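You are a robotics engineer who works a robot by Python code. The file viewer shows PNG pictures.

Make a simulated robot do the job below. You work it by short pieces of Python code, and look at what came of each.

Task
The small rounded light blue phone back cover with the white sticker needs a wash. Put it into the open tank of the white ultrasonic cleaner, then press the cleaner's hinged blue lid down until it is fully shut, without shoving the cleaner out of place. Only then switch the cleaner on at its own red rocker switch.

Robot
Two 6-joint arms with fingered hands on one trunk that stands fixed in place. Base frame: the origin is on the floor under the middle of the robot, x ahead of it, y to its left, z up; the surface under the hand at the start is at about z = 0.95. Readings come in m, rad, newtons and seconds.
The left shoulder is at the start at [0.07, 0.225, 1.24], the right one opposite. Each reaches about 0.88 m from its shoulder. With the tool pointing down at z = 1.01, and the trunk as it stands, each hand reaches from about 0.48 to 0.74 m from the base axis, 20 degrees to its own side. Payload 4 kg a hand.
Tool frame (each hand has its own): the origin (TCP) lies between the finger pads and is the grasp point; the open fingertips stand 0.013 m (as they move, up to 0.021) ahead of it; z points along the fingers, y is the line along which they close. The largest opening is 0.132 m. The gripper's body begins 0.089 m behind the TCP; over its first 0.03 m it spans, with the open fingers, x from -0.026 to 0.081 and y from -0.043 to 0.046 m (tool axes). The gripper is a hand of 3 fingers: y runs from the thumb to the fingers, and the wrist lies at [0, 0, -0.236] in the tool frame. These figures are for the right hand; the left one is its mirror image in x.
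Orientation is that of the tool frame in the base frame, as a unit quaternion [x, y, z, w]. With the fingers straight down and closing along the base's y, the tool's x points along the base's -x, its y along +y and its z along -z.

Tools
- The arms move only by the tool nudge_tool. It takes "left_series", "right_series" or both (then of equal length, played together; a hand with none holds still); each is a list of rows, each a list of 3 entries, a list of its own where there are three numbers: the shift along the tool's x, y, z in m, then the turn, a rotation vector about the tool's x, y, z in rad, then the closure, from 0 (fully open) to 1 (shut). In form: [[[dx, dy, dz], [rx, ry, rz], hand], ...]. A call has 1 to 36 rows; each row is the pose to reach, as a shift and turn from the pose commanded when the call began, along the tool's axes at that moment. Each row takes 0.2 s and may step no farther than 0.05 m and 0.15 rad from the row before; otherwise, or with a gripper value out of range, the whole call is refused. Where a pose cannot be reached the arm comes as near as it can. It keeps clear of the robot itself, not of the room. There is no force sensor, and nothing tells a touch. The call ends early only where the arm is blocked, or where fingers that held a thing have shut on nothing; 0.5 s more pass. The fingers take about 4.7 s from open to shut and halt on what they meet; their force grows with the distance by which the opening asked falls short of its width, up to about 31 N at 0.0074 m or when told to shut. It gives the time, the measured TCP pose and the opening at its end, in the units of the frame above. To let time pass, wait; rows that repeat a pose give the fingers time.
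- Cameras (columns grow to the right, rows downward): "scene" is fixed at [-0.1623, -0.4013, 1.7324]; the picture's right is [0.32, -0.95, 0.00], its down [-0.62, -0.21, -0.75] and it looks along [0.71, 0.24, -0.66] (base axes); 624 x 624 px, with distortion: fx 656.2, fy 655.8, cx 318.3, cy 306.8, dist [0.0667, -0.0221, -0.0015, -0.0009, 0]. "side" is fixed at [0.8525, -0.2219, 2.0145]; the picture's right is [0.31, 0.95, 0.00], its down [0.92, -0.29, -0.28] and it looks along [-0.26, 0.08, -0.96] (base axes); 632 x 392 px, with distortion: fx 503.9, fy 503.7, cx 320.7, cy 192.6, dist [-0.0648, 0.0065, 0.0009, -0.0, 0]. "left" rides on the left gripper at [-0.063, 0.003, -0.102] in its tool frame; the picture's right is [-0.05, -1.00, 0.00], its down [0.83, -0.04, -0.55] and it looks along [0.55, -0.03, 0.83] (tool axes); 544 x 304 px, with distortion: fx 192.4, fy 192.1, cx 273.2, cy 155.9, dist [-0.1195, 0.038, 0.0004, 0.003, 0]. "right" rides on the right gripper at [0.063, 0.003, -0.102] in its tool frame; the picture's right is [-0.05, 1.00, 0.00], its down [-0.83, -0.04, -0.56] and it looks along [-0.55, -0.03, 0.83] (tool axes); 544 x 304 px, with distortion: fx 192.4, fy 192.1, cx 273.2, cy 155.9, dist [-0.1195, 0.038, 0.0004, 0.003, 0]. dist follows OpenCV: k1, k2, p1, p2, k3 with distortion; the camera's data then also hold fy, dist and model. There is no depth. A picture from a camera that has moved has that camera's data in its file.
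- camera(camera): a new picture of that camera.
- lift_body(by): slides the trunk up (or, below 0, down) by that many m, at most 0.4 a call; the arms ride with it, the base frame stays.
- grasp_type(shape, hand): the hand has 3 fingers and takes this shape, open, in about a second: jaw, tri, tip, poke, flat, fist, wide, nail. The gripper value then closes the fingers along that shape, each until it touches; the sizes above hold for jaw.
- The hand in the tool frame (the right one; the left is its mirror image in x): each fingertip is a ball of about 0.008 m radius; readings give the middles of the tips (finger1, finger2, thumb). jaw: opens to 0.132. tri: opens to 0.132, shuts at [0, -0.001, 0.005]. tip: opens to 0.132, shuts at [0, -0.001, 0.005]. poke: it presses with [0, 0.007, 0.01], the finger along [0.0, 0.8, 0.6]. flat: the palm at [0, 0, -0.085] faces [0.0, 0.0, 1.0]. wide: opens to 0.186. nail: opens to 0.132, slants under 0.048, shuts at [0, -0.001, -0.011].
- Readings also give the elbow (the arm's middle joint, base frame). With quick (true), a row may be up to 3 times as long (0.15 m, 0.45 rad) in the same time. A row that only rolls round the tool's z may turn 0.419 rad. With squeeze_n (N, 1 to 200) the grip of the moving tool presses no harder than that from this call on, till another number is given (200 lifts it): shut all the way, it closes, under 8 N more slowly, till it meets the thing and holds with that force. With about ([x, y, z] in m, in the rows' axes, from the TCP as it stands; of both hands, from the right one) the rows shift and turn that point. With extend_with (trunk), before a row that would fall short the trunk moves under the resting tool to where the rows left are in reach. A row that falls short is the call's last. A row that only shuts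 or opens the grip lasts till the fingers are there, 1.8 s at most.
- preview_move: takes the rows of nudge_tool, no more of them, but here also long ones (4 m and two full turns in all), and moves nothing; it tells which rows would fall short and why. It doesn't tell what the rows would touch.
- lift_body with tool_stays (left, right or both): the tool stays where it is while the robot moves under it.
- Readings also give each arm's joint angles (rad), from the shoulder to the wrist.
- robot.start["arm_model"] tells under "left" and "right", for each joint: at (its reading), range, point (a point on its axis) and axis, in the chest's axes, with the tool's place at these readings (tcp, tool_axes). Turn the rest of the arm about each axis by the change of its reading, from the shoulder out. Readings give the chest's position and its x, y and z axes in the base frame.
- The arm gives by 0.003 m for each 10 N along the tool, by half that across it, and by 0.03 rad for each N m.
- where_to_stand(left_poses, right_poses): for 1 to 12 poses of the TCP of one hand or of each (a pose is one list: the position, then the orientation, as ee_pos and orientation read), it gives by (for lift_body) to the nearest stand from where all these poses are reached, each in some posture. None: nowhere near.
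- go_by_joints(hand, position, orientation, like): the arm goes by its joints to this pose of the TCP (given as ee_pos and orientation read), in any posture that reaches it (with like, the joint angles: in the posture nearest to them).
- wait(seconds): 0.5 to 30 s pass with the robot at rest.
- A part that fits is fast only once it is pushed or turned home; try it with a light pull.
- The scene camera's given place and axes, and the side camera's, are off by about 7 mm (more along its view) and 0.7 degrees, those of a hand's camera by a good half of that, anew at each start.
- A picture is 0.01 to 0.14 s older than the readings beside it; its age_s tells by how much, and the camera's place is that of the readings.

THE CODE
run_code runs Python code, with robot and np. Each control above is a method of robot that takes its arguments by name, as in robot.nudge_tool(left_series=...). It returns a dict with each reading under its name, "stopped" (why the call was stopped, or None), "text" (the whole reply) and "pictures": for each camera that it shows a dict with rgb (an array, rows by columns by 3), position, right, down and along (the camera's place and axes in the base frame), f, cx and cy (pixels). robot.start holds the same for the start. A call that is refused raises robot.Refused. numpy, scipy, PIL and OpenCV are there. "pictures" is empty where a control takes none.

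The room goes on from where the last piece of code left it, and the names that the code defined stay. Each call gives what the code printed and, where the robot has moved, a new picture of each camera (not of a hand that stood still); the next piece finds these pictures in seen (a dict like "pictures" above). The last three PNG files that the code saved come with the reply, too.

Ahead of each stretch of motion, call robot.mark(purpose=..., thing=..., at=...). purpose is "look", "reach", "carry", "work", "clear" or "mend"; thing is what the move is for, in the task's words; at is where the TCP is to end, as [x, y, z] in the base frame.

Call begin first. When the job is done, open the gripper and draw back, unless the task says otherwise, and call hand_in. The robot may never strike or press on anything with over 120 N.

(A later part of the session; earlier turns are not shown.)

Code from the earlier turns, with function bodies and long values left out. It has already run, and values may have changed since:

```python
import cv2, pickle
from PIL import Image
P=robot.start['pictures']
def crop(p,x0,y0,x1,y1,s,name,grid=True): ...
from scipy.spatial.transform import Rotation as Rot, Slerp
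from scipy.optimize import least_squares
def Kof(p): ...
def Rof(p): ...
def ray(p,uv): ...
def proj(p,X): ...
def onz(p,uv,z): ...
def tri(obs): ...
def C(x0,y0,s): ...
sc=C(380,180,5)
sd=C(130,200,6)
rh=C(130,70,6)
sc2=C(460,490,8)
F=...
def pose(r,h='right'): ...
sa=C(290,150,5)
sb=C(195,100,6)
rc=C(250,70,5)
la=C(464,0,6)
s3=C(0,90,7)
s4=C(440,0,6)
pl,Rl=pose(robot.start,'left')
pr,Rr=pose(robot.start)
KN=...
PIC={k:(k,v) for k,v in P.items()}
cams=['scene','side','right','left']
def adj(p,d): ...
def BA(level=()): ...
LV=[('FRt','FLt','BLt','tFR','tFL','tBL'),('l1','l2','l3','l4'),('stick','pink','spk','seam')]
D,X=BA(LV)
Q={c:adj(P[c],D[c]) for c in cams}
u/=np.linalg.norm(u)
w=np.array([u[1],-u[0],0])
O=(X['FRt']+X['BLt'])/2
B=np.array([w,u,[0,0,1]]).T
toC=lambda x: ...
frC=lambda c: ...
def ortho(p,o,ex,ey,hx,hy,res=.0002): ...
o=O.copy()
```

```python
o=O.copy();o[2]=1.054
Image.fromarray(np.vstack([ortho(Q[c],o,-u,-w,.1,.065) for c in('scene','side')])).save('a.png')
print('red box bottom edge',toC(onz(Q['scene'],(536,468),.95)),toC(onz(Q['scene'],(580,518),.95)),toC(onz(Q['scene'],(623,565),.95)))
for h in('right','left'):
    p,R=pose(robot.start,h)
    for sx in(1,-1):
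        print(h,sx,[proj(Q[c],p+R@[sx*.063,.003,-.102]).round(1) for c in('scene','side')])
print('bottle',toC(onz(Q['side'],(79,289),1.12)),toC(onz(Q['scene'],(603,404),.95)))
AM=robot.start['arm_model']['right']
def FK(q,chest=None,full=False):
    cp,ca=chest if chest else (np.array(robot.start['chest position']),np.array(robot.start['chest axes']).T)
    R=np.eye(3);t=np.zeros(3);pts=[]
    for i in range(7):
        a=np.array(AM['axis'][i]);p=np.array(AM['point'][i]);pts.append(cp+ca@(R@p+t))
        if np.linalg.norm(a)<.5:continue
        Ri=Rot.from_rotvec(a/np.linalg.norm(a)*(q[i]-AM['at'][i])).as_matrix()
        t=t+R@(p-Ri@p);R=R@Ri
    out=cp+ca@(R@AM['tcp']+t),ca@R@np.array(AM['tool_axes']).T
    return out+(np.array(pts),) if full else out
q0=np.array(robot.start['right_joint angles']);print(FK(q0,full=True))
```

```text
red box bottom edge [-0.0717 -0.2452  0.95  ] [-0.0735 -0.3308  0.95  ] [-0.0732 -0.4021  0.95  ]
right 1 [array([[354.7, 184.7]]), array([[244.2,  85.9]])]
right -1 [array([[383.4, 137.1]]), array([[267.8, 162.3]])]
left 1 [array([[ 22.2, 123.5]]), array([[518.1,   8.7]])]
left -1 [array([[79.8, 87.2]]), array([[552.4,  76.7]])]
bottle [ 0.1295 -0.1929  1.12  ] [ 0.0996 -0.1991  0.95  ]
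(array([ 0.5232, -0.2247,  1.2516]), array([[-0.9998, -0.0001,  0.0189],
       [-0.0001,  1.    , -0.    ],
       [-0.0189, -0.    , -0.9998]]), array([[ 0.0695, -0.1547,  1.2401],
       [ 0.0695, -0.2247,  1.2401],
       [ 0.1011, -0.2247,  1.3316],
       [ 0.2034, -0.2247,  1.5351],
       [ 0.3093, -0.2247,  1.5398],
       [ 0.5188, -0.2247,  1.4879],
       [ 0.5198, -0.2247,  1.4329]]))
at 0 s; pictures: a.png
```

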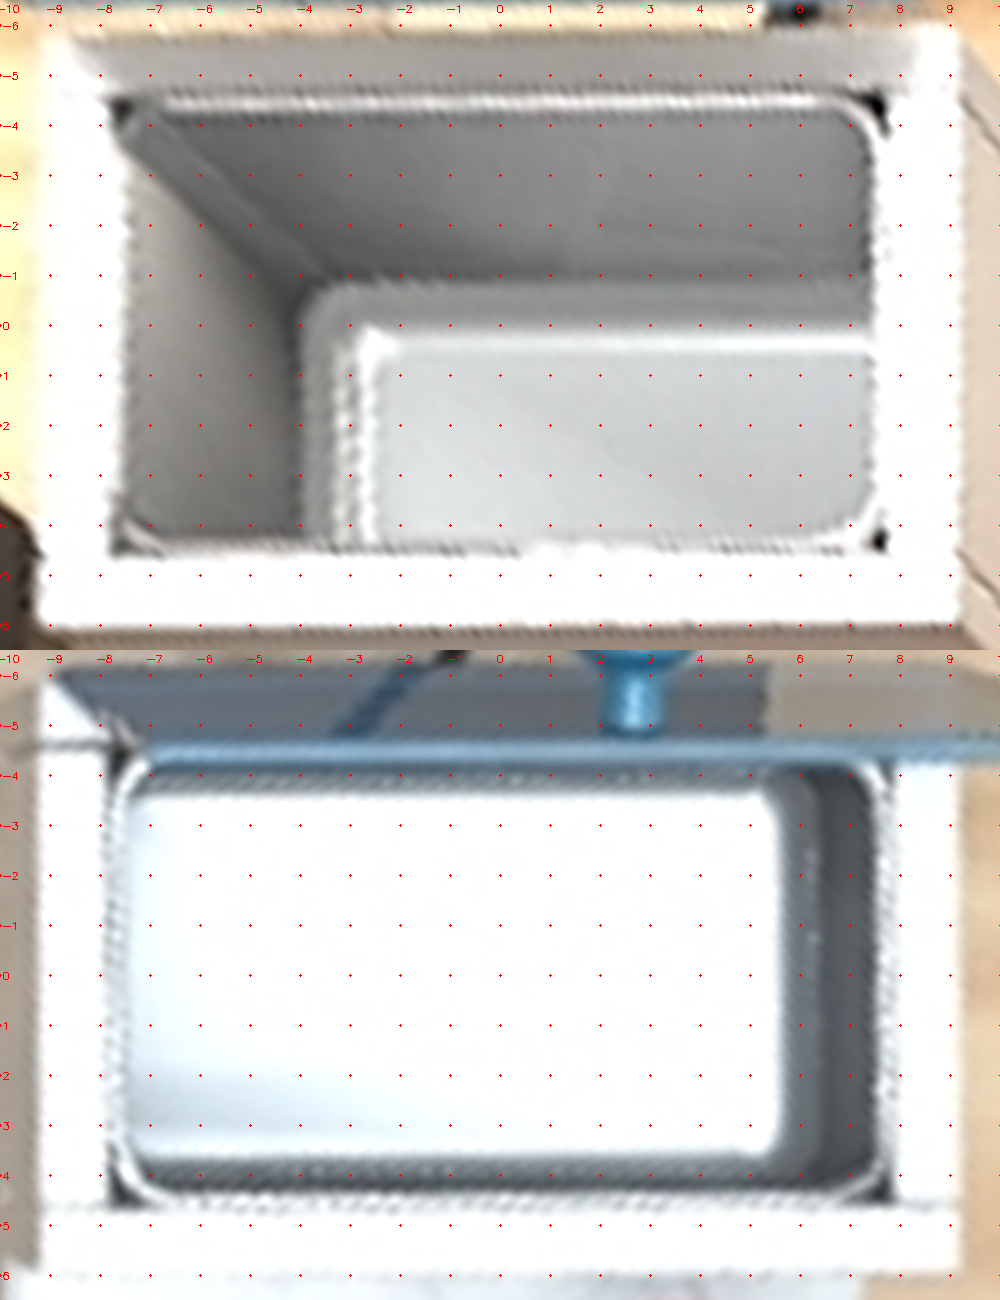

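```python
def overlay(p,box,s,items,name=None):
    x0,y0,x1,y1=box
    a=np.array(Image.fromarray(p['rgb'][y0:y1,x0:x1]).resize(((x1-x0)*s,(y1-y0)*s),Image.BICUBIC)).copy()
    for pts,col,line in items:
        uv=((proj(p,np.array(pts))-[x0,y0]+.5)*s).round().astype(int)
        if line: cv2.polylines(a,[uv.reshape(-1,1,2)],False,col,1,cv2.LINE_AA)
        else:
            for q in uv: cv2.circle(a,tuple(int(v) for v in q),3,col,-1)
    if name:Image.fromarray(a).save(name)
    return a
def ring(p,R,c,r): 
    t=np.linspace(0,2*np.pi,40);return p+(np.array(c)+np.c_[r*np.cos(t),r*np.sin(t),0*t])@R.T
pm,Rm,J=FK(q0,full=True)
tips=np.array(robot.start['right_fingertips'])
it=[(J,(255,0,0),1),(J,(255,0,0),0),(pm+tips@Rm.T,(255,0,0),0),(pr+tips@Rr.T,(0,255,0),0),([pr+Rr@[0,0,-.236]],(0,255,0),0),(ring(pr,Rr,[0,0,-.15],.03),(0,255,0),1),(ring(pm,Rm,[0,0,-.15],.03),(255,0,0),1)]
overlay(Q['side'],(170,0,330,180),6,it,'a.png')
overlay(Q['scene'],(280,0,460,260),4,it,'b.png')
for z in(1.34,1.35,1.36,1.37):print(z,(onz(Q['side'],sb(395,303),z)-pr)@Rr,(onz(Q['side'],sb(385,259),z)-pr)@Rr)
```

```text
1.34 [-0.0411 -0.0019 -0.0999] [-0.0295 -0.0011 -0.0999]
1.35 [-0.045  -0.0019 -0.1099] [-0.0336 -0.0011 -0.1099]
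1.36 [-0.0489 -0.0019 -0.1199] [-0.0377 -0.0011 -0.1199]
1.37 [-0.0528 -0.0018 -0.1299] [-0.0418 -0.0011 -0.1299]
at 0 s; pictures: a.png, b.png
```

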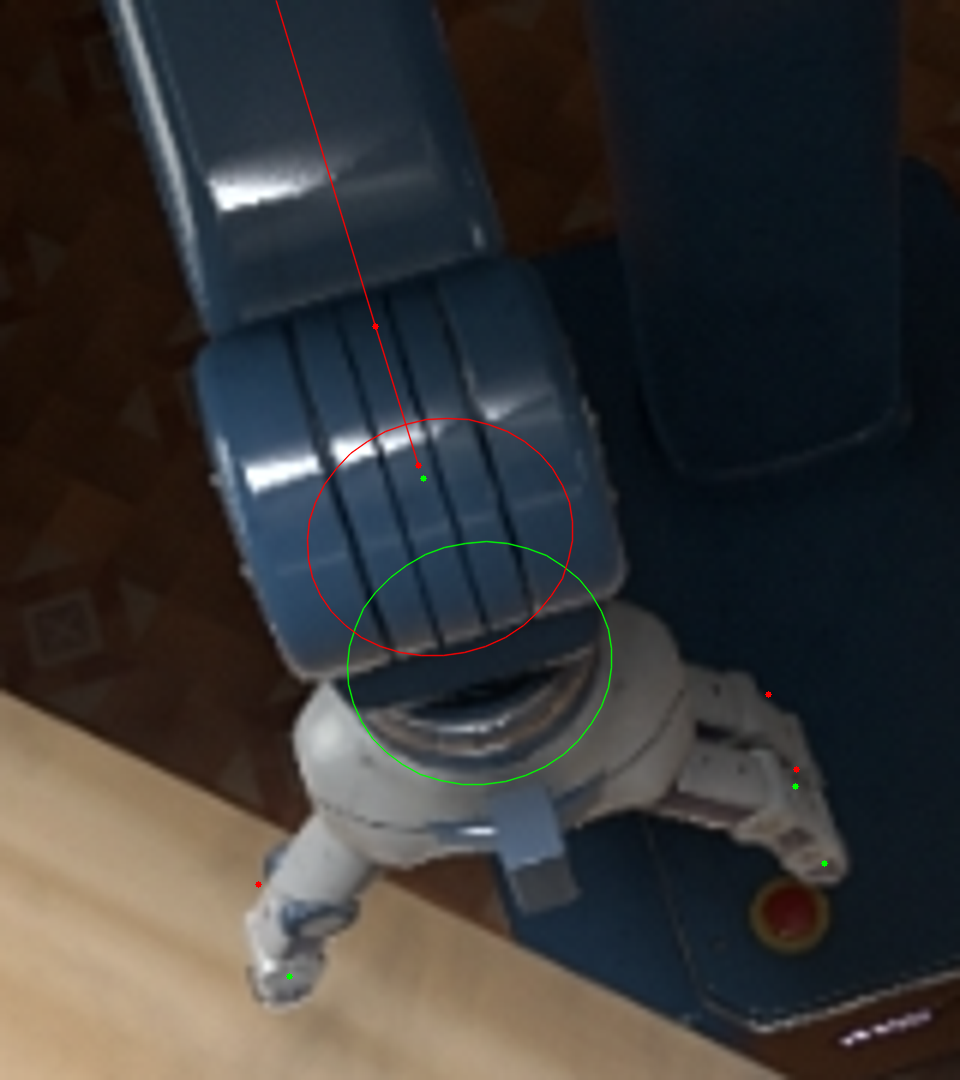

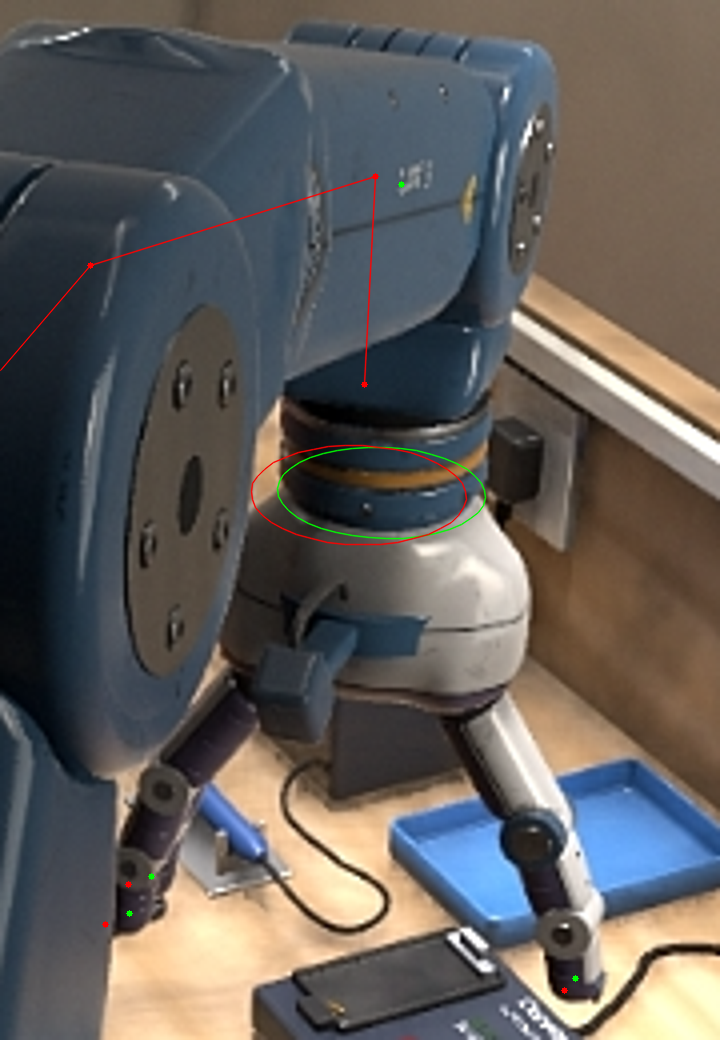

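```python
def ony(p,uv,y):
    o,d=ray(p,uv);return o+d*(y-o[1])/d[1]
for y in(-.262,-.27,-.28):print(y,ony(Q['scene'],(413,46.5),y),ony(Q['scene'],(327.3,120),y),ony(Q['scene'],(180,570),y))
def Rtool(ydir,zdir):
    z=np.array(zdir,float);z/=np.linalg.norm(z);y=np.array(ydir,float);y-=z*(y@z);y/=np.linalg.norm(y)
    return np.array([np.cross(y,z),y,z]).T
def dirv(deg):return np.array([np.cos(np.radians(deg)),np.sin(np.radians(deg)),0])
Z=np.array([0,0,1.])
def lean(deg,d):return -Z*np.cos(np.radians(deg))+np.array(d)*np.sin(np.radians(deg))
def row(p0,R0,p,R,g):return [list(map(float,R0.T@(p-p0))),list(map(float,Rot.from_matrix(R0.T@R).as_rotvec())),float(g)]
def P7(p,R):return list(map(float,np.r_[p,Rot.from_matrix(R).as_quat()]))
cov=X['stick']-.001*u
cl=dirv(46.06+90-3.2)
poses={'cover':(np.r_[cov[:2],.968],Rtool(cl,-Z))}
for t in(5,10,15,20):poses['tank%d'%t]=(frC([-.005,0,1.03]),Rtool(u,lean(t,w)))
for t in(0,15,30):poses['lid%d'%t]=(frC([.06,-.04,1.17]),Rtool(u,lean(t,w)))
poses['sw']=(frC([-.076,-.05,1.01]),Rtool(u,lean(15,w)))
lo=np.array(AM['range'])[:,0]-1e-9;hi=np.array(AM['range'])[:,1]+1e-9
def IK(p,R,q=q0):
    f=lambda q:np.r_[FK(q)[0]-p,.2*Rot.from_matrix(FK(q)[1].T@R).as_rotvec()]
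    s=least_squares(f,np.clip(q,lo+1e-10,hi-1e-10),bounds=(lo,hi));return s.x,np.linalg.norm(s.fun)
for k,(p,R) in poses.items():
    r=robot.preview_move(right_series=[row(pr,Rr,p,R,0)])
    print(k,IK(p,R),r['text'][:400])
    print('   ',robot.where_to_stand(right_poses=[P7(p,R)])['text'][:200])
```

```text
-0.262 [ 0.5398 -0.262   1.4821] [ 0.2583 -0.262   1.5252] [-0.0004 -0.262   1.3635]
-0.27 [ 0.499  -0.27    1.4965] [ 0.234 -0.27   1.537] [-0.0095 -0.27    1.3849]
-0.28 [ 0.448  -0.28    1.5145] [ 0.2037 -0.28    1.5518] [-0.0208 -0.28    1.4115]
cover (array([ 2.9671,  1.5038,  0.    ,  1.8635, -1.5444, -1.5219, -2.0231]), np.float64(0.03617124104250498)) right hand would fall short: row 1 (row 1: joint 1 at its end (1 is at the shoulder); short by 0.129 m and 0.227 rad; no clear posture reaches the last pose from here; it does with the tool turned by [0.017, 0.262, 0.0] rad about the base axes; with extend_with the robot looks for a place from which the rows are in reach)
right fingertips at the last pose, as now bent (base frame): [[0.295, -0.45,
    by: None
tank5 (array([ 1.9622,  0.2358,  0.    ,  0.6873, -0.1446, -1.1935, -0.9775]), np.float64(4.675227574734487e-06)) every row is in reach
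right fingertips at the last pose, as now bent (base frame): [[0.733, -0.315, 1.025], [0.75, -0.332, 1.027], [0.638, -0.431, 1.027]]
    by: None
tank10 (array([ 2.0518,  0.2257,  0.    ,  0.8733, -0.229 , -1.0297, -0.9079]), np.float64(1.2471440573535597e-06)) every row is in reach
right fingertips at the last pose, as now bent (base frame): [[0.733, -0.315, 1.024], [0.75, -0.332, 1.028], [0.638, -0.431, 1.027]]
    by: 0.0
tank15 (array([ 2.116 ,  0.2132,  0.    ,  1.0168, -0.3244, -0.8905, -0.8193]), np.float64(1.877437386526865e-07)) every row is in reach
right fingertips at the last pose, as now bent (base frame): [[0.734, -0.316, 1.023], [0.75, -0.332, 1.029], [0.639, -0.431, 1.027]]
    by: 0.0
tank20 (array([ 2.1641,  0.1985,  0.    ,  1.1361, -0.4397, -0.7689, -0.7052]), np.float64(1.4353121769573053e-07)) every row is in reach
right fingertips at the last pose, as now bent (base frame): [[0.734, -0.316, 1.022], [0.75, -0.332, 1.03], [0.639, -0.431, 1.027]]
    by: 0.0
lid0 (array([ 1.9438,  0.3292,  0.    ,  0.2111, -0.1212, -1.5726, -1.1293]), np.float64(0.03689753984557889)) right hand would fall short: row 1 (row 1: the arm is stretched; short by 0.078 m and 0.209 rad; no clear posture reaches the last pose from here; it does with the tool turned by [0.017, -0.524, 0.0] rad about the base axes; with extend_with the robot looks for a place from which the rows are in reach)
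right fingertips at the last pose, as now bent (base frame): [[0.751, -0.389, 1.166], [0.769, -0
    by: None
lid15 (array([ 2.0596,  0.2953,  0.    ,  0.4443, -0.2652, -1.3515, -1.0586]), np.float64(0.004162735943277808)) every row is in reach
right fingertips at the last pose, as now bent (base frame): [[0.752, -0.39, 1.163], [0.769, -0.406, 1.169], [0.657, -0.505, 1.167]]
    by: None
lid30 (array([ 2.3244,  0.2806,  0.    ,  1.0068, -0.5746, -0.8971, -0.7821]), np.float64(1.7931502339809613e-07)) every row is in reach
right fingertips at the last pose, as now bent (base frame): [[0.754, -0.391, 1.161], [0.769, -0.406, 1.173], [0.658, -0.506, 1.167]]
    by: 0.0
sw (array([ 2.3479,  0.2674,  0.    ,  1.54  , -0.5628, -0.6364, -0.586 ]), np.float64(8.926091963991034e-08)) every row is in reach
right fingertips at the last pose, as now bent (base frame): [[0.648, -0.303, 1.003], [0.665, -0.319, 1.009], [0.553, -0.418, 1.007]]
    by: 0.0
at 0 s; pictures: scene, side
```

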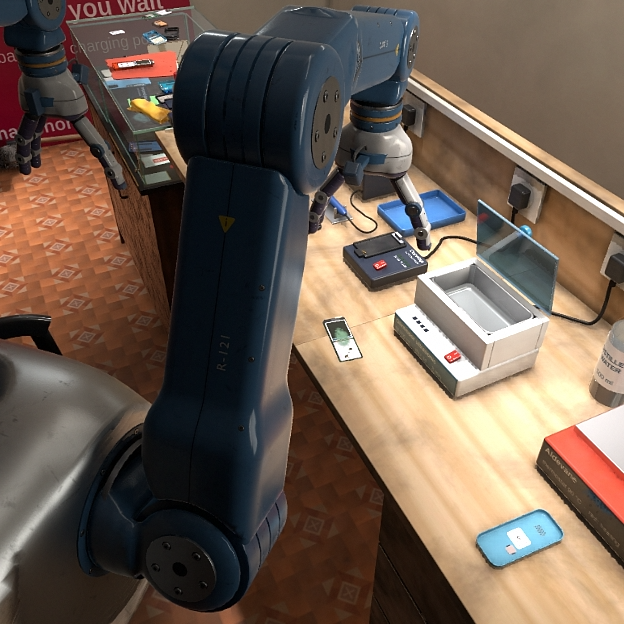

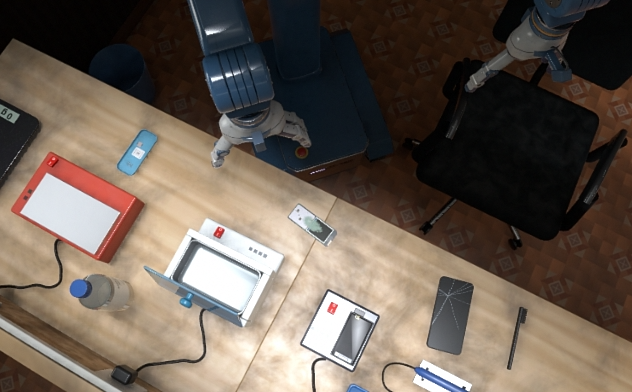

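```python
LEAN=np.array(robot.start['chest axes']).T
def FK2(q,dz=0):
    p,R,J=FK(q,full=True);return LEAN@(p+dz*Z),LEAN@R,(J+dz*Z)@LEAN.T
print(FK2(q0)[:2])
idx=[0,1,3,4,5,6]
def IK(p,R,q=q0,dz=0):
    def ex(v):
        q=np.zeros(7);q[idx]=v;return q
    def f(v):
        a,b,_=FK2(ex(v),dz);return np.r_[a-p,.2*Rot.from_matrix(b.T@R).as_rotvec()]
    s=least_squares(f,np.clip(np.array(q)[idx],lo[idx]+1e-4,hi[idx]-1e-4),bounds=(lo[idx],hi[idx]));return ex(s.x),round(float(np.linalg.norm(s.fun)),4)
# pinch frame: y runs from the thumb tip to finger1's tip
al=np.arctan2(.012,.126);Rpt=Rot.from_rotvec([0,0,al]).as_matrix();pc=np.array([.006,0,.008])
def pinch(c,ydir,zdir):
    R=Rtool(ydir,zdir)@Rpt;return np.array(c)-R@pc,R
ca=dirv(46.06-90-3.2);cw=dirv(46.06-3.2)
for t in(15,18,20,22,25,28,32):
    p,R=pinch(np.r_[cov[:2],.958],ca,lean(t,-cw))
    print(t,IK(p,R,[2.5,1,0,1.6,-1.2,-1.2,1.2]),IK(p,R,[2.5,1,0,1.6,-1.2,-1.2,1.2],.06))
    print('    ',robot.preview_move(right_series=[row(pr,Rr,p,R,0)])['text'][:500].replace('\n',' | '),robot.where_to_stand(right_poses=[P7(p,R)])['text'])
```

```text
(array([ 0.547 , -0.2247,  1.2414]), array([[-0.9999, -0.0001, -0.0002],
       [-0.0001,  1.    , -0.    ],
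       [ 0.0002, -0.    , -0.9999]]))
15 (array([ 2.9671,  1.5051,  0.    ,  1.9833, -1.6663, -1.683 ,  1.3456]), 0.0177) (array([ 2.8344,  1.571 ,  0.    ,  1.9721, -1.7824, -1.556 ,  1.3534]), 0.0094)
     right hand would fall short: row 1 (row 1: joint 1 at its end (1 is at the shoulder); short by 0.018 m and 0.105 rad; the last pose is in reach with the trunk moved by 0.05 m; with extend_with the robot looks for a place from which the rows are in reach) | right fingertips at the last pose, as now bent (base frame): [[0.405, -0.55, 0.961], [0.386, -0.564, 0.967], [0.305, -0.439, 0.961]] by: None
18 (array([ 2.9671,  1.5089,  0.    ,  2.    , -1.6874, -1.7074,  1.3609]), 0.0102) (array([ 2.8324,  1.571 ,  0.    ,  1.9879, -1.802 , -1.5787,  1.3697]), 0.0018)
     every row is in reach | right fingertips at the last pose, as now bent (base frame): [[0.405, -0.55, 0.961], [0.387, -0.564, 0.969], [0.305, -0.439, 0.961]] by: 0.0
20 (array([ 2.9671,  1.512 ,  0.    ,  2.0104, -1.7013, -1.724 ,  1.3698]), 0.0051) (array([ 2.6854,  1.3502,  0.    ,  1.9854, -1.6735, -1.388 ,  1.4213]), 0.0)
     every row is in reach | right fingertips at the last pose, as now bent (base frame): [[0.405, -0.55, 0.961], [0.387, -0.564, 0.969], [0.305, -0.439, 0.961]] by: 0.0
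22 (array([ 2.9648,  1.5121,  0.    ,  2.0203, -1.7128, -1.7377,  1.3783]), 0.0) (array([ 2.5983,  1.2168,  0.    ,  1.9751, -1.5981, -1.2935,  1.4466]), 0.0)
     every row is in reach | right fingertips at the last pose, as now bent (base frame): [[0.405, -0.55, 0.961], [0.387, -0.563, 0.97], [0.305, -0.439, 0.961]] by: 0.0
25 (array([ 2.7747,  1.2252,  0.    ,  2.0058, -1.5451, -1.4991,  1.4183]), 0.0) (array([ 2.5098,  1.0797,  0.    ,  1.958 , -1.5198, -1.2172,  1.4688]), 0.0)
     every row is in reach | right fingertips at the last pose, as now bent (base frame): [[0.405, -0.55, 0.961], [0.388, -0.563, 0.971], [0.305, -0.439, 0.961]] by: 0.0
28 (array([ 2.6804,  1.0854,  0.    ,  1.9896, -1.4676, -1.4124,  1.433 ]), 0.0) (array([ 2.4411,  0.9731,  0.    ,  1.9389, -1.4566, -1.1736,  1.4821]), 0.0)
     every row is in reach | right fingertips at the last pose, as now bent (base frame): [[0.405, -0.55, 0.961], [0.388, -0.562, 0.972], [0.305, -0.439, 0.961]] by: 0.0
32 (array([ 2.5852,  0.9469,  0.    ,  1.9656, -1.39  , -1.349 ,  1.4438]), 0.0) (array([ 2.3643,  0.8565,  0.    ,  1.9105, -1.3834, -1.1432,  1.4914]), 0.0)
     every row is in reach | right fingertips at the last pose, as now bent (base frame): [[0.405, -0.55, 0.961], [0.389, -0.562, 0.974], [0.305, -0.439, 0.961]] by: 0.0
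at 0 s; pictures: scene, side
```

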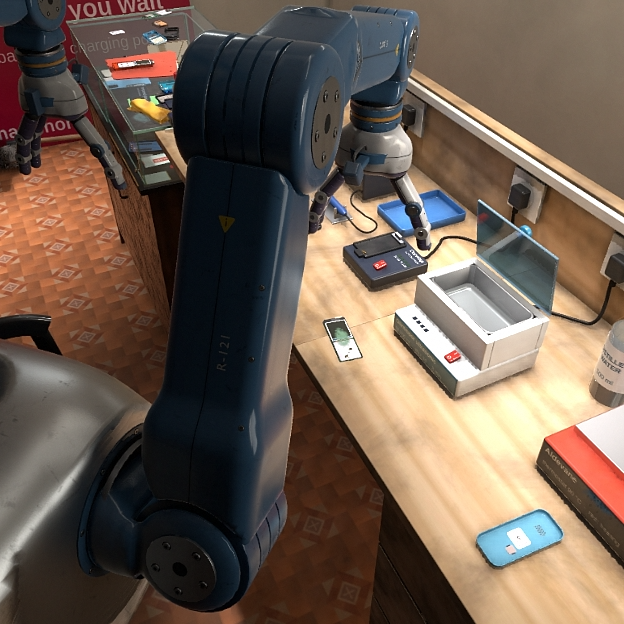

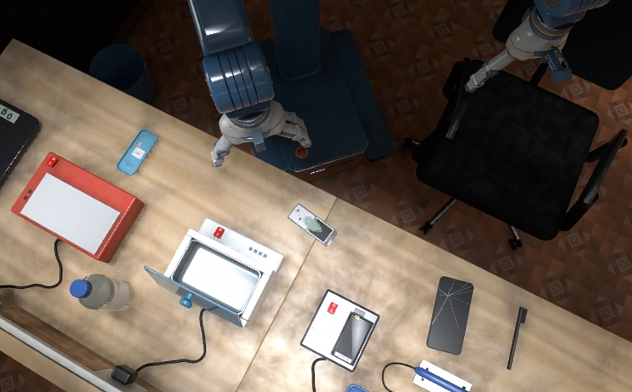

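```python
from scipy.interpolate import CubicSpline, PchipInterpolator
def plan(keys,vmax=.035,wmax=.12,ease=True,nmin=2):
    # keys: [(p,R),...] -> smooth list of poses
    ps=np.array([k[0] for k in keys]);Rs=Rot.from_matrix([k[1] for k in keys])
    d=[max(np.linalg.norm(ps[i+1]-ps[i])/vmax,(Rs[i].inv()*Rs[i+1]).magnitude()/wmax,1e-3) for i in range(len(ps)-1)]
    s=np.r_[0,np.cumsum(d)];f=PchipInterpolator(s,ps);g=Slerp(s,Rs)
    n=max(nmin,int(np.ceil(s[-1]))+(2 if ease else 0))
    v=np.ones(n)
    if ease and n>=4: v[[0,-1]]=.35;v[[1,-2]]=.7
    t=np.minimum(np.cumsum(v)/v.sum()*s[-1],s[-1])
    return [(f(x),g(x).as_matrix()) for x in t]
def check(path,q,dz=0):
    for p,R in path:
        q,e=IK(p,R,q,dz);print(toC(p).round(3),q[idx].round(2),e)
    return q
def rows_of(path,p0,R0,g):
    g=np.broadcast_to(g,len(path));return [row(p0,R0,p,R,x) for (p,R),x in zip(path,g)]
T=25
pg,Rg=pinch(np.r_[cov[:2],.958],ca,lean(T,-cw))
pre=pg+.035*cw+.05*Z
path=plan([(pr,Rr),(pre,Rg)],wmax=.14)
check(path,q0);check(plan([(pre,Rg),(pg,Rg)],vmax=.012),[2.7,1.1,0,2,-1.5,-1.5,1.4])
print(robot.preview_move(right_series=rows_of(path,pr,Rr,.07))['text'])
```

```text
[-0.213  0.004  1.236] [ 2.82  0.01  1.51 -0.02 -1.29 -1.52] 0.0
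[-0.211 -0.008  1.227] [ 2.84  0.02  1.56 -0.05 -1.24 -1.42] 0.0
[-0.208 -0.024  1.215] [ 2.86  0.04  1.64 -0.11 -1.19 -1.27] 0.0
[-0.205 -0.04   1.203] [ 2.88  0.06  1.7  -0.17 -1.14 -1.11] 0.0
[-0.203 -0.057  1.19 ] [ 2.89  0.09  1.76 -0.24 -1.1  -0.94] 0.0
[-0.2   -0.073  1.178] [ 2.9   0.12  1.81 -0.31 -1.06 -0.77] 0.0
[-0.197 -0.089  1.166] [ 2.9   0.15  1.86 -0.39 -1.04 -0.59] 0.0
[-0.194 -0.106  1.154] [ 2.9   0.19  1.9  -0.47 -1.02 -0.41] 0.0
[-0.191 -0.122  1.141] [ 2.89  0.23  1.94 -0.55 -1.02 -0.22] 0.0
[-0.189 -0.138  1.129] [ 2.88  0.28  1.96 -0.64 -1.02 -0.04] 0.0
[-0.186 -0.154  1.117] [ 2.87  0.33  1.99 -0.72 -1.03  0.14] 0.0
[-0.183 -0.171  1.104] [ 2.85  0.39  2.01 -0.8  -1.06  0.32] 0.0
[-0.18  -0.187  1.092] [ 2.84  0.45  2.02 -0.88 -1.09  0.5 ] 0.0
[-0.177 -0.203  1.08 ] [ 2.82  0.52  2.02 -0.96 -1.12  0.66] 0.0
[-0.175 -0.22   1.068] [ 2.8   0.59  2.03 -1.03 -1.16  0.82] 0.0
[-0.172 -0.236  1.055] [ 2.79  0.67  2.02 -1.09 -1.21  0.97] 0.0
[-0.169 -0.252  1.043] [ 2.77  0.75  2.01 -1.15 -1.26  1.11] 0.0
[-0.166 -0.269  1.031] [ 2.76  0.83  2.   -1.21 -1.31  1.25] 0.0
[-0.164 -0.28   1.022] [ 2.76  0.9   1.99 -1.25 -1.35  1.33] 0.0
[-0.163 -0.286  1.018] [ 2.76  0.93  1.98 -1.27 -1.37  1.38] 0.0
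[-0.163 -0.288  1.015] [ 2.76  0.94  1.98 -1.29 -1.37  1.38] 0.0
[-0.164 -0.292  1.009] [ 2.76  0.97  1.99 -1.32 -1.38  1.39] 0.0
[-0.164 -0.297  1.001] [ 2.76  1.02  1.99 -1.36 -1.4   1.4 ] 0.0
[-0.164 -0.303  0.993] [ 2.76  1.06  2.   -1.4  -1.42  1.41] 0.0
[-0.165 -0.309  0.985] [ 2.76  1.11  2.   -1.45 -1.44  1.41] 0.0
[-0.165 -0.315  0.976] [ 2.77  1.17  2.   -1.49 -1.47  1.42] 0.0
[-0.165 -0.319  0.971] [ 2.77  1.2   2.01 -1.53 -1.49  1.42] 0.0
[-0.165 -0.321  0.968] [ 2.77  1.23  2.01 -1.55 -1.5   1.42] 0.0
every row is in reach
right fingertips at the last pose, as now bent (base frame): [[0.431, -0.526, 1.011], [0.413, -0.539, 1.021], [0.331, -0.415, 1.011]]
at 0 s; pictures: scene, side
```

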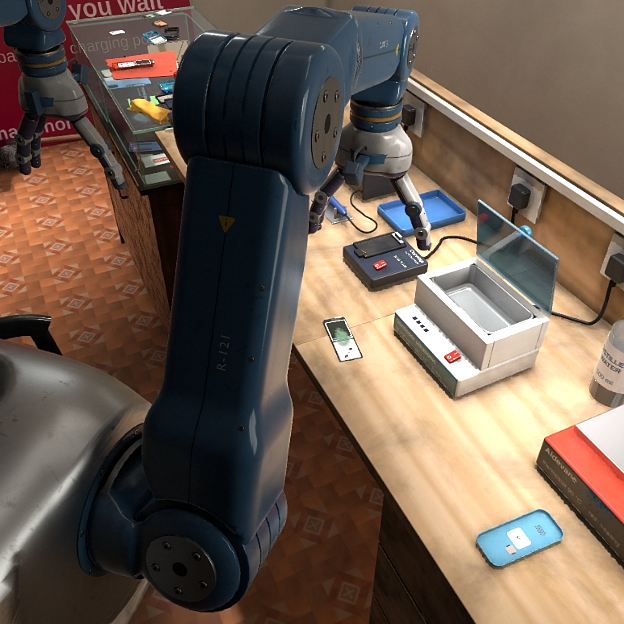

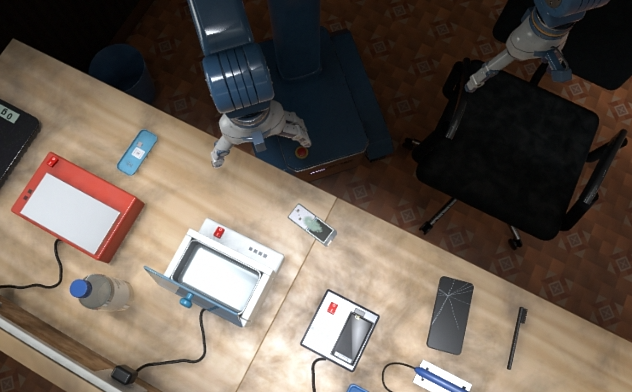

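```python
CMD=[pr.copy(),Rr.copy()];LAST=robot.start
def go(path,g,**kw):
    global LAST
    r=robot.nudge_tool(right_series=rows_of(path,CMD[0],CMD[1],g),**kw);LAST=r
    CMD[0],CMD[1]=np.array(path[-1][0]),np.array(path[-1][1])
    p,R=pose(r)
    print('stopped',r['stopped'],'t',r['time_s'],'gap',r['right_finger_gap'])
    print('pos',p,'err',p-CMD[0],'rot err',Rot.from_matrix(R@CMD[1].T).as_rotvec())
    print('q',r['right_joint angles'],'chest',r['chest position'],r['chest axes'][2])
    print('tips',r['right_fingertips']);print('tips C',toC(p+np.array(r['right_fingertips'])@R.T))
    if r['stopped']:print(r['text'])
    return r
robot.mark(purpose='reach',thing='light blue phone back cover',at=list(map(float,pg)))
r1=go(path,.06)
print(r1['text'],r1['pictures'].keys())
```

```text
stopped None t 5.5 gap 0.1234
pos [ 0.3775 -0.4729  1.019 ] err [-0.0018 -0.0008  0.0012] rot err [0.0036 0.0001 0.0008]
q [2.772, 0.944, 0.0, 1.984, -1.281, -1.388, 1.379] chest [0.0233, 0.0002, 1.2397] [0.019, -0.0001, 0.9998]
tips [[0.012, 0.0699, 0.0047], [-0.011, 0.07, 0.0049], [0.0003, -0.0705, 0.0038]]
tips C [[-0.0931 -0.2885  1.0123]
 [-0.0963 -0.3092  1.0218]
 [-0.2337 -0.2788  1.0128]]
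time_s: 5.5
left_ee_pos: [0.5463, 0.2249, 1.2375]
left_orientation: [0.0, 1.0, 0.0, -0.001]
left_finger_gap: 0.132
left_shape: jaw
left_fingertips: [[-0.012, 0.0747, 0.0048], [0.0116, 0.0733, 0.0047], [0.0002, -0.0753, 0.0042]]
left_joint angles: [2.808, 0.0, 0.0, 1.489, 0.0, -1.304, 1.571]
left_elbow: [0.2064, 0.2242, 1.5344]
right_ee_pos: [0.3775, -0.4729, 1.019]
right_orientation: [0.925, 0.314, -0.197, 0.087]
right_finger_gap: 0.1234
right_shape: jaw
right_fingertips: [[0.012, 0.0699, 0.0047], [-0.011, 0.07, 0.0049], [0.0003, -0.0705, 0.0038]]
right_joint angles: [2.772, 0.944, 0.0, 1.984, -1.281, -1.388, 1.379]
right_elbow: [0.1658, -0.4836, 1.4073]
right joints allow a turn about the tool's z of: [1.571, -4.189]
trunk travel left (down, up): [-0.773, 0.067]
chest position: [0.0233, 0.0002, 1.2397]
chest axes: [[0.9998, 0.0, -0.019], [0.0, 1.0, 0.0001], [0.019, -0.0001, 0.9998]] dict_keys([])
at 5 s; pictures: scene, right, side
```

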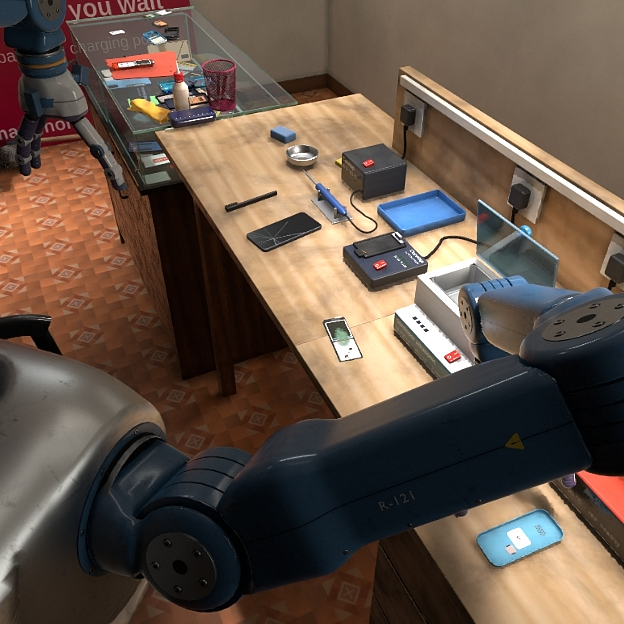

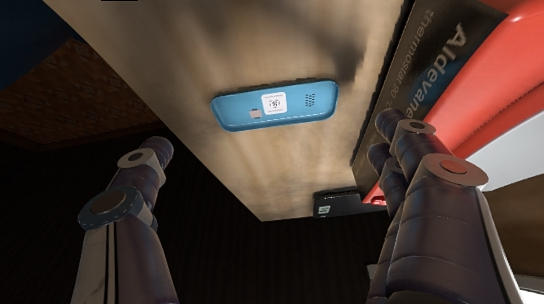

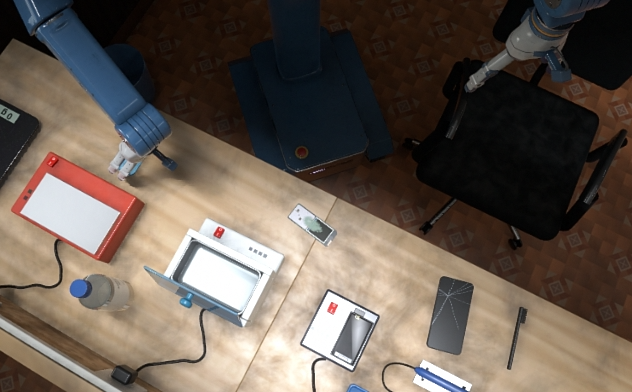

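```python
S1=dict(seen);h1=adj(S1['right'],D['right'])
def rrect(c,ex,L,W,r,ez=Z):
    ey=np.cross(ez,ex);pts=[]
    for k,(sx,sy) in enumerate([(1,1),(-1,1),(-1,-1),(1,-1)]):
        for t in np.linspace(k*np.pi/2,(k+1)*np.pi/2,8):
            pts.append(c+ex*(sx*(L/2-r)+r*np.cos(t))+ey*(sy*(W/2-r)+r*np.sin(t)))
    pts.append(pts[0]);pts=np.array(pts)
    return np.vstack([np.linspace(a,b,6) for a,b in zip(pts[:-1],pts[1:])])
def ball(cam,c,r=.008):
    d=c-cam['position'];d/=np.linalg.norm(d);a=np.cross(d,[.3,.5,.8]);a/=np.linalg.norm(a);b=np.cross(d,a)
    t=np.linspace(0,2*np.pi,40);return c+r*(np.outer(np.cos(t),a)+np.outer(np.sin(t),b))
def tipsW(r):
    p,R=pose(r);return p+np.array(r['right_fingertips'])@R.T
it=[(rrect(np.r_[cov[:2],.9565],ca,.110,.048,.012),(255,0,0),1),([X['stick'],X['pink'],X['spk']],(255,0,0),0)]+[(ball(h1,c),(0,255,0),1) for c in tipsW(r1)]
overlay(h1,(120,60,430,200),5,it,'a.png')
crop(S1['right'],200,65,350,145,8,'b.png')
overlay(adj(S1['scene'],D['scene']),(440,450,600,580),7,[(ball(Q['scene'],c),(0,255,0),1) for c in tipsW(r1)]+it[:2],'c.png');
```

```text
at 5 s; pictures: a.png, b.png, c.png
```

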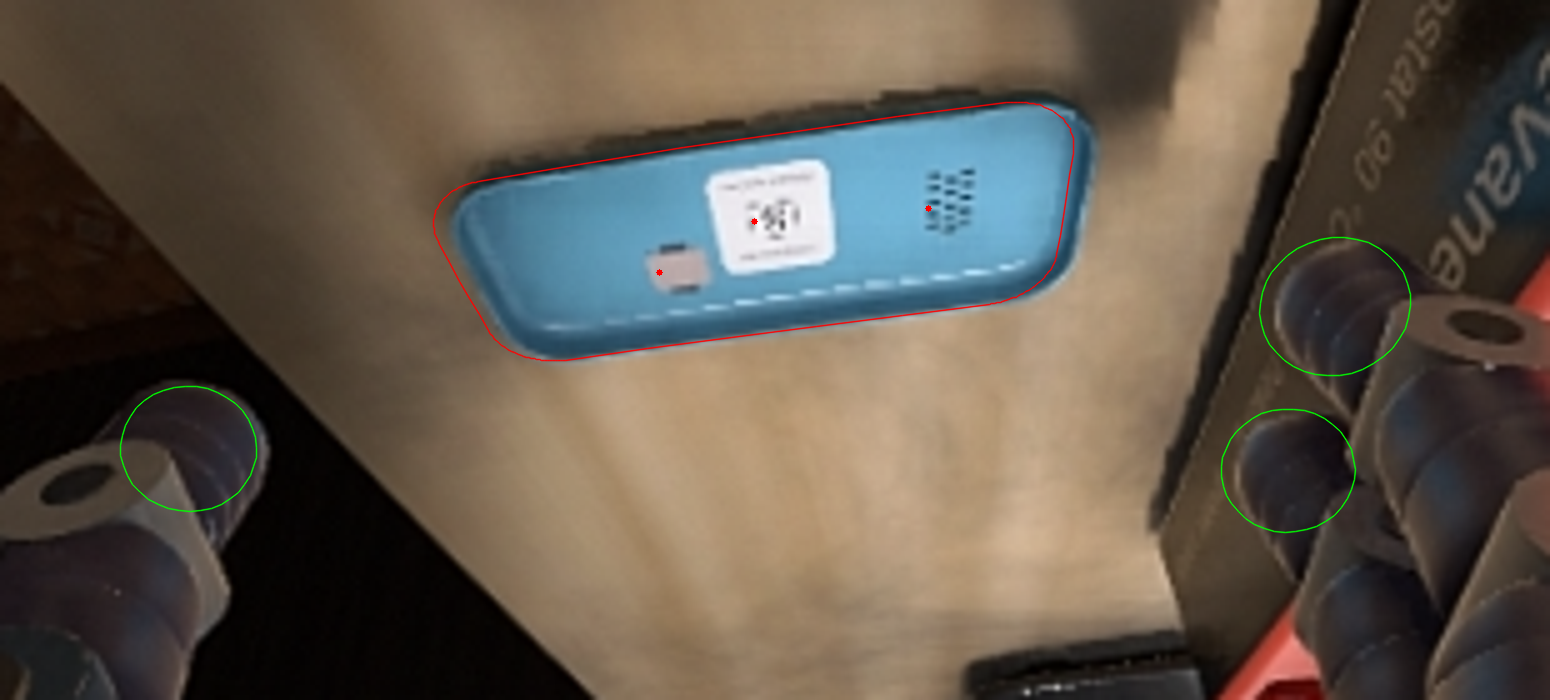

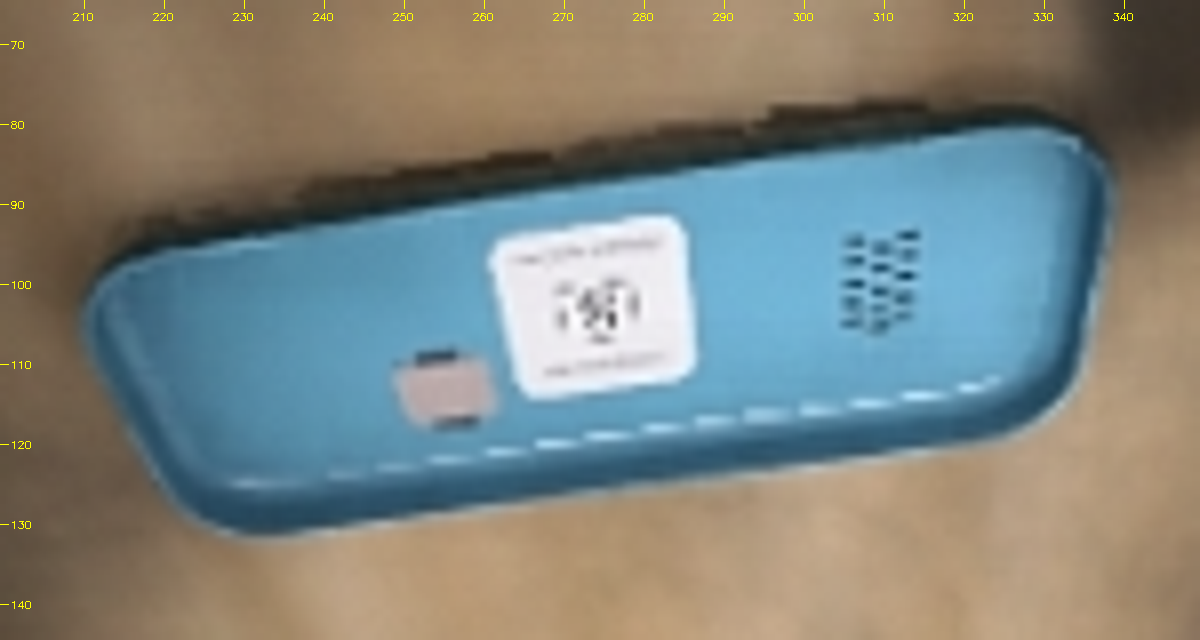

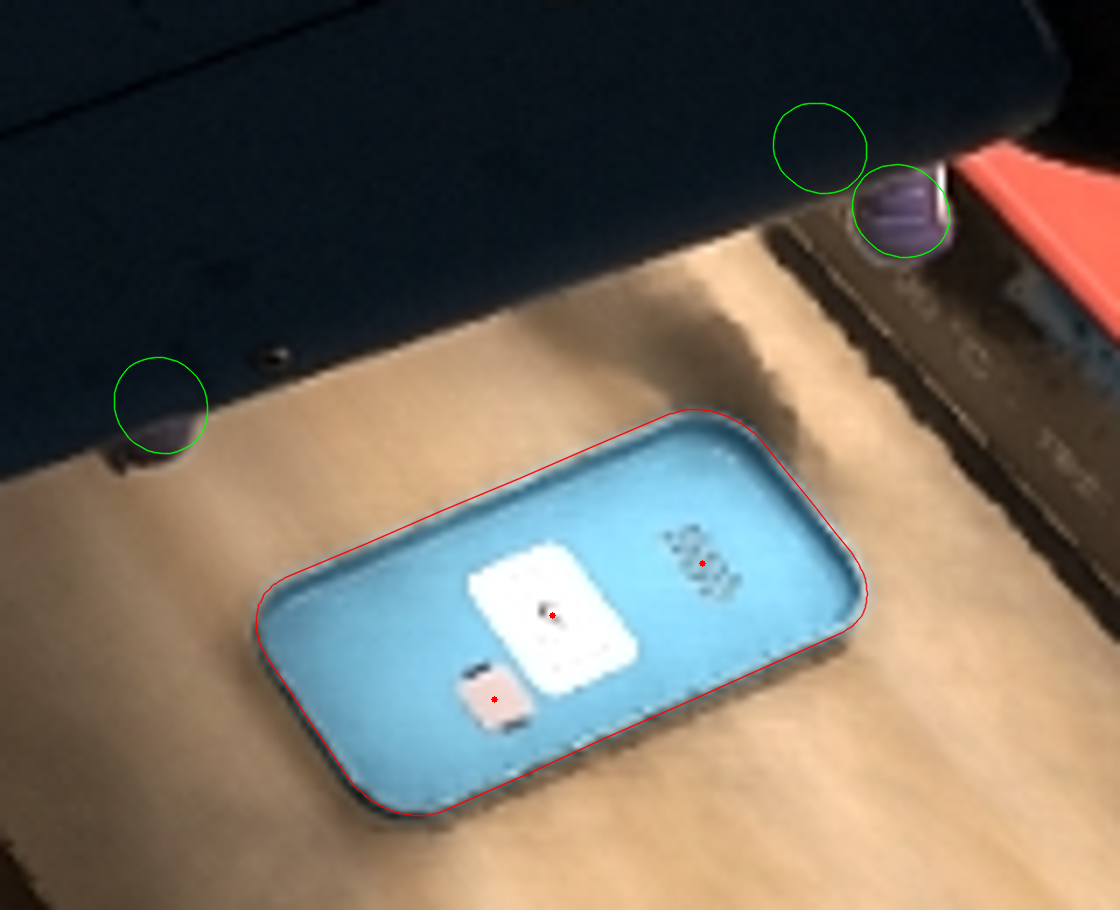

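```python
PIC['r1']=('right',S1['right']);b1=C(200,65,8)
F['stick']['r1']=b1(596,309);F['pink']['r1']=b1(446,391);F['spk']['r1']=b1(880,282)
tw=tipsW(r1)
for c,d in zip(tw,[(3.4,.4),(3,.8),(.4,.6)]):KN.append(('r1',proj(h1,c)[0]+d,c,.7))
KN.append(('scene',proj(Q['scene'],tw[1])[0]+(.3,1.1),tw[1],.7));KN.append(('scene',proj(Q['scene'],tw[2])[0]+(-.3,.9),tw[2],1.))
D,X=BA(LV);Q={c:adj(P[c],D[c]) for c in cams};h1=adj(S1['right'],D['right'])
# rim outline points
rimH=[b1(*a) for a in [(84,320),(100,278),(150,252),(300,230),(600,186),(900,139),(1030,122),(1090,140),(1113,195),(1098,290),(1080,375),(1045,420),(990,441),(700,479),(400,526),(270,542),(200,528),(150,480),(110,400)]]
rimS=[sc2(*a) for a in [(133,395),(160,345),(300,280),(500,200),(630,147),(700,172),(770,255),(832,350),(805,405),(600,492),(400,583),(320,610),(255,590),(190,505)]]
def sdf(x,y,L,W,r):
    a=np.abs(x)-(L/2-r);b=np.abs(y)-(W/2-r);return np.hypot(np.maximum(a,0),np.maximum(b,0))+np.minimum(np.maximum(a,b),0)-r
def f(v):
    pts=np.array([onz(h1,a,v[2]) for a in rimH]+[onz(Q['scene'],a,v[2]) for a in rimS])-v[:3]
    return sdf(pts@dirv(v[3]),pts@dirv(v[3]+90),*v[4:])
s=least_squares(f,[*cov[:2],.956,-47,.11,.048,.012],x_scale=[.001,.001,.001,1,.001,.001,.001]);print(s.x,s.fun.std());CV=s.x
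```

```text
rms 0.5579155981101714
scene [ 0.0009 -0.0023  0.0104  0.0091 -0.0012 -0.0072]
side [-0.0012  0.0004 -0.0032 -0.009   0.0031 -0.0013]
right [ 0.0016  0.0002  0.0079 -0.0036  0.0088 -0.0008]
left [ 0.0007 -0.0001 -0.0029  0.0003  0.0021  0.0002]
FRt [ 0.59   -0.4048  1.0538] [0.0008 0.0008 0.0011]
FLt [ 0.7178 -0.2721  1.0528] [0.0012 0.0008 0.0014]
BLt [ 0.8021 -0.355   1.0537] [0.0012 0.001  0.0013]
bFR [ 0.5626 -0.3757  0.9934] [0.0009 0.0008 0.0014]
bFL [ 0.6874 -0.2469  0.9902] [0.0012 0.0009 0.0017]
sw [ 0.6024 -0.3589  1.0022] [0.001  0.0008 0.0015]
lidL [ 0.7869 -0.342   1.1742] [0.0012 0.0008 0.0011]
lidR [ 0.6635 -0.4719  1.1751] [0.0011 0.0008 0.0012]
knob [ 0.7403 -0.4219  1.1619] [0.0012 0.0009 0.0013]
l1 [ 0.6766 -0.2829  0.9967] [0.001  0.0008 0.0013]
l2 [ 0.6688 -0.2909  0.9965] [0.001  0.0008 0.0013]
l3 [ 0.6612 -0.299   0.9965] [0.001  0.0008 0.0013]
l4 [ 0.6536 -0.3072  0.9964] [0.001  0.0008 0.0013]
tFR [ 0.6116 -0.4048  1.0545] [0.0009 0.0008 0.0013]
tFL [ 0.7172 -0.2943  1.0542] [0.0012 0.0008 0.0013]
tBL [ 0.7813 -0.3556  1.0535] [0.0013 0.0011 0.0013]
stick [ 0.3577 -0.4954  0.9512] [0.0006 0.0006 0.0009]
pink [ 0.3376 -0.4876  0.9513] [0.0007 0.0007 0.0009]
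spk [ 0.3781 -0.5201  0.9511] [0.0006 0.0007 0.0009]
d1 [ 0.5952 -0.1899  0.952 ] [0.0009 0.0007 0.0013]
d2 [ 0.6143 -0.1912  0.952 ] [0.0009 0.0008 0.0013]
seam [ 0.5928 -0.0984  0.9503] [0.0011 0.0012 0.0013]
sw2 [ 0.8177 -0.1845  0.9832] [0.0014 0.001  0.0019]
[  0.3564  -0.4962   0.9573 -46.6558   0.1106   0.0478   0.0125] 0.00040333158281790336
at 5 s; pictures: none, as the robot has not moved
```

```python
O=(X['FRt']+X['BLt'])/2;O[2]=0
pc=np.array([.006,0,.0048]);al=np.arctan2(.012,.128);Rpt=Rot.from_rotvec([0,0,al]).as_matrix()
ca=dirv(CV[3]);cw=dirv(CV[3]+90)
pg,Rg=pinch(np.r_[CV[:2],.9582],ca,lean(T,-cw))
def meas(pic):
    # precise tool pose from the hand camera's data
    Rc=Rof(pic);R=Rc@RC_T.T;return np.array(pic['position'])-R@PC_T,R
RC_T=Rr.T@Rof(P['right']);PC_T=Rr.T@(P['right']['position']-pr)
print(meas(S1['right']),pose(r1))
CMD[0],CMD[1]=pose(r1)
r2=go(plan([tuple(CMD),(pg+.006*cw+.014*Z,Rg),(pg,Rg)],vmax=.012),.06)
```

```text
(array([ 0.3758, -0.4738,  1.019 ]), array([[ 0.725 ,  0.6137, -0.3127],
       [ 0.5451, -0.7887, -0.2841],
       [-0.421 ,  0.0355, -0.9064]])) (array([ 0.3775, -0.4729,  1.019 ]), array([[ 0.7254,  0.6148, -0.3096],
       [ 0.5463, -0.7878, -0.2845],
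       [-0.4188,  0.0372, -0.9073]]))
stopped None t 7.3 gap 0.1234
pos [ 0.3547 -0.4973  0.9656] err [0.0011 0.0008 0.0005] rot err [-0.0021  0.0113 -0.0047]
q [2.742, 1.189, 0.0, 1.991, -1.524, -1.468, 1.407] chest [0.0232, 0.0003, 1.2398] [0.0189, 0.0, 0.9998]
tips [[0.012, 0.0699, 0.0047], [-0.011, 0.07, 0.0049], [0.0004, -0.072, 0.0041]]
tips C [[-0.0936 -0.3223  0.9586]
 [-0.0967 -0.3429  0.9683]
 [-0.2357 -0.313   0.9593]]
at 7 s; pictures: scene, right, side
```

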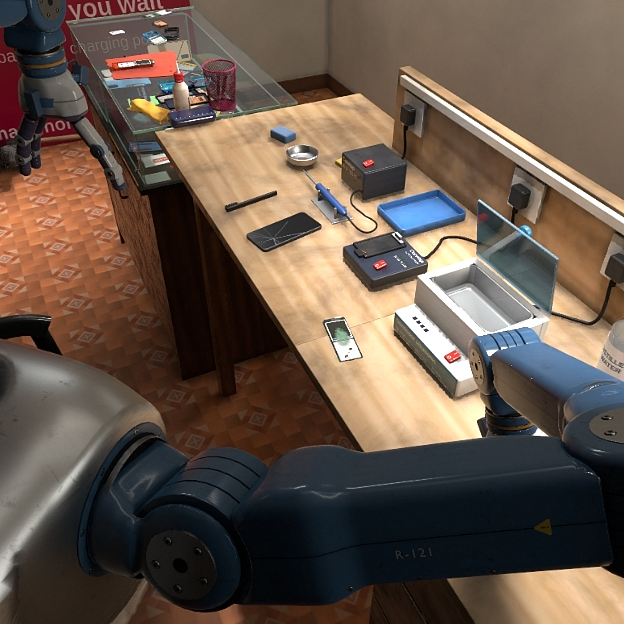

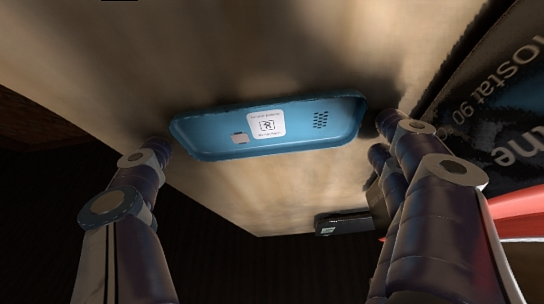

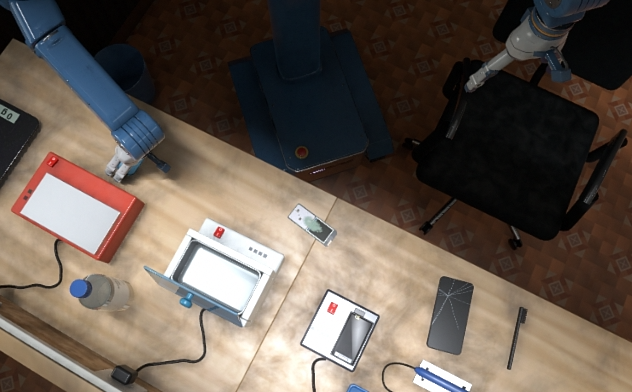

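```python
c2=robot.camera(camera='right');print(c2['text'])
S2=dict(seen);h2=adj(S2['right'],D['right']);print(meas(S2['right']),pose(r2))
pm,Rm=meas(S2['right']);tw=pm+np.array(r2['right_fingertips'])@Rm.T
it=[(rrect(CV[:3],ca,*CV[4:]),(255,0,0),1),([X['stick'],X['pink'],X['spk']],(255,0,0),0)]+[(ball(h2,c,r),(0,255,0),1) for c,r in zip(tw,(.008,.008,.009))]
g=dict(h2);g['rgb']=(255*(h2['rgb']/255.)**.55).astype(np.uint8)
overlay(g,(120,60,430,200),5,it,'a.png')
crop(g,150,70,390,180,6,'b.png')
print((tw-CV[:3])@np.array([ca,cw,Z]).T)
```

```text
taken
(array([ 0.3528, -0.4995,  0.9659]), array([[ 0.719 ,  0.6179, -0.3181],
       [ 0.5466, -0.7855, -0.2904],
       [-0.4293,  0.0349, -0.9025]])) (array([ 0.3547, -0.4973,  0.9656]), array([[ 0.7181,  0.6186, -0.3189],
       [ 0.5472, -0.785 , -0.2905],
       [-0.43  ,  0.0341, -0.9022]]))
[[ 0.0706 -0.0024  0.0016]
 [ 0.0685 -0.0232  0.0113]
 [-0.0717  0.0001  0.0022]]
at 7 s; pictures: a.png, b.png
```

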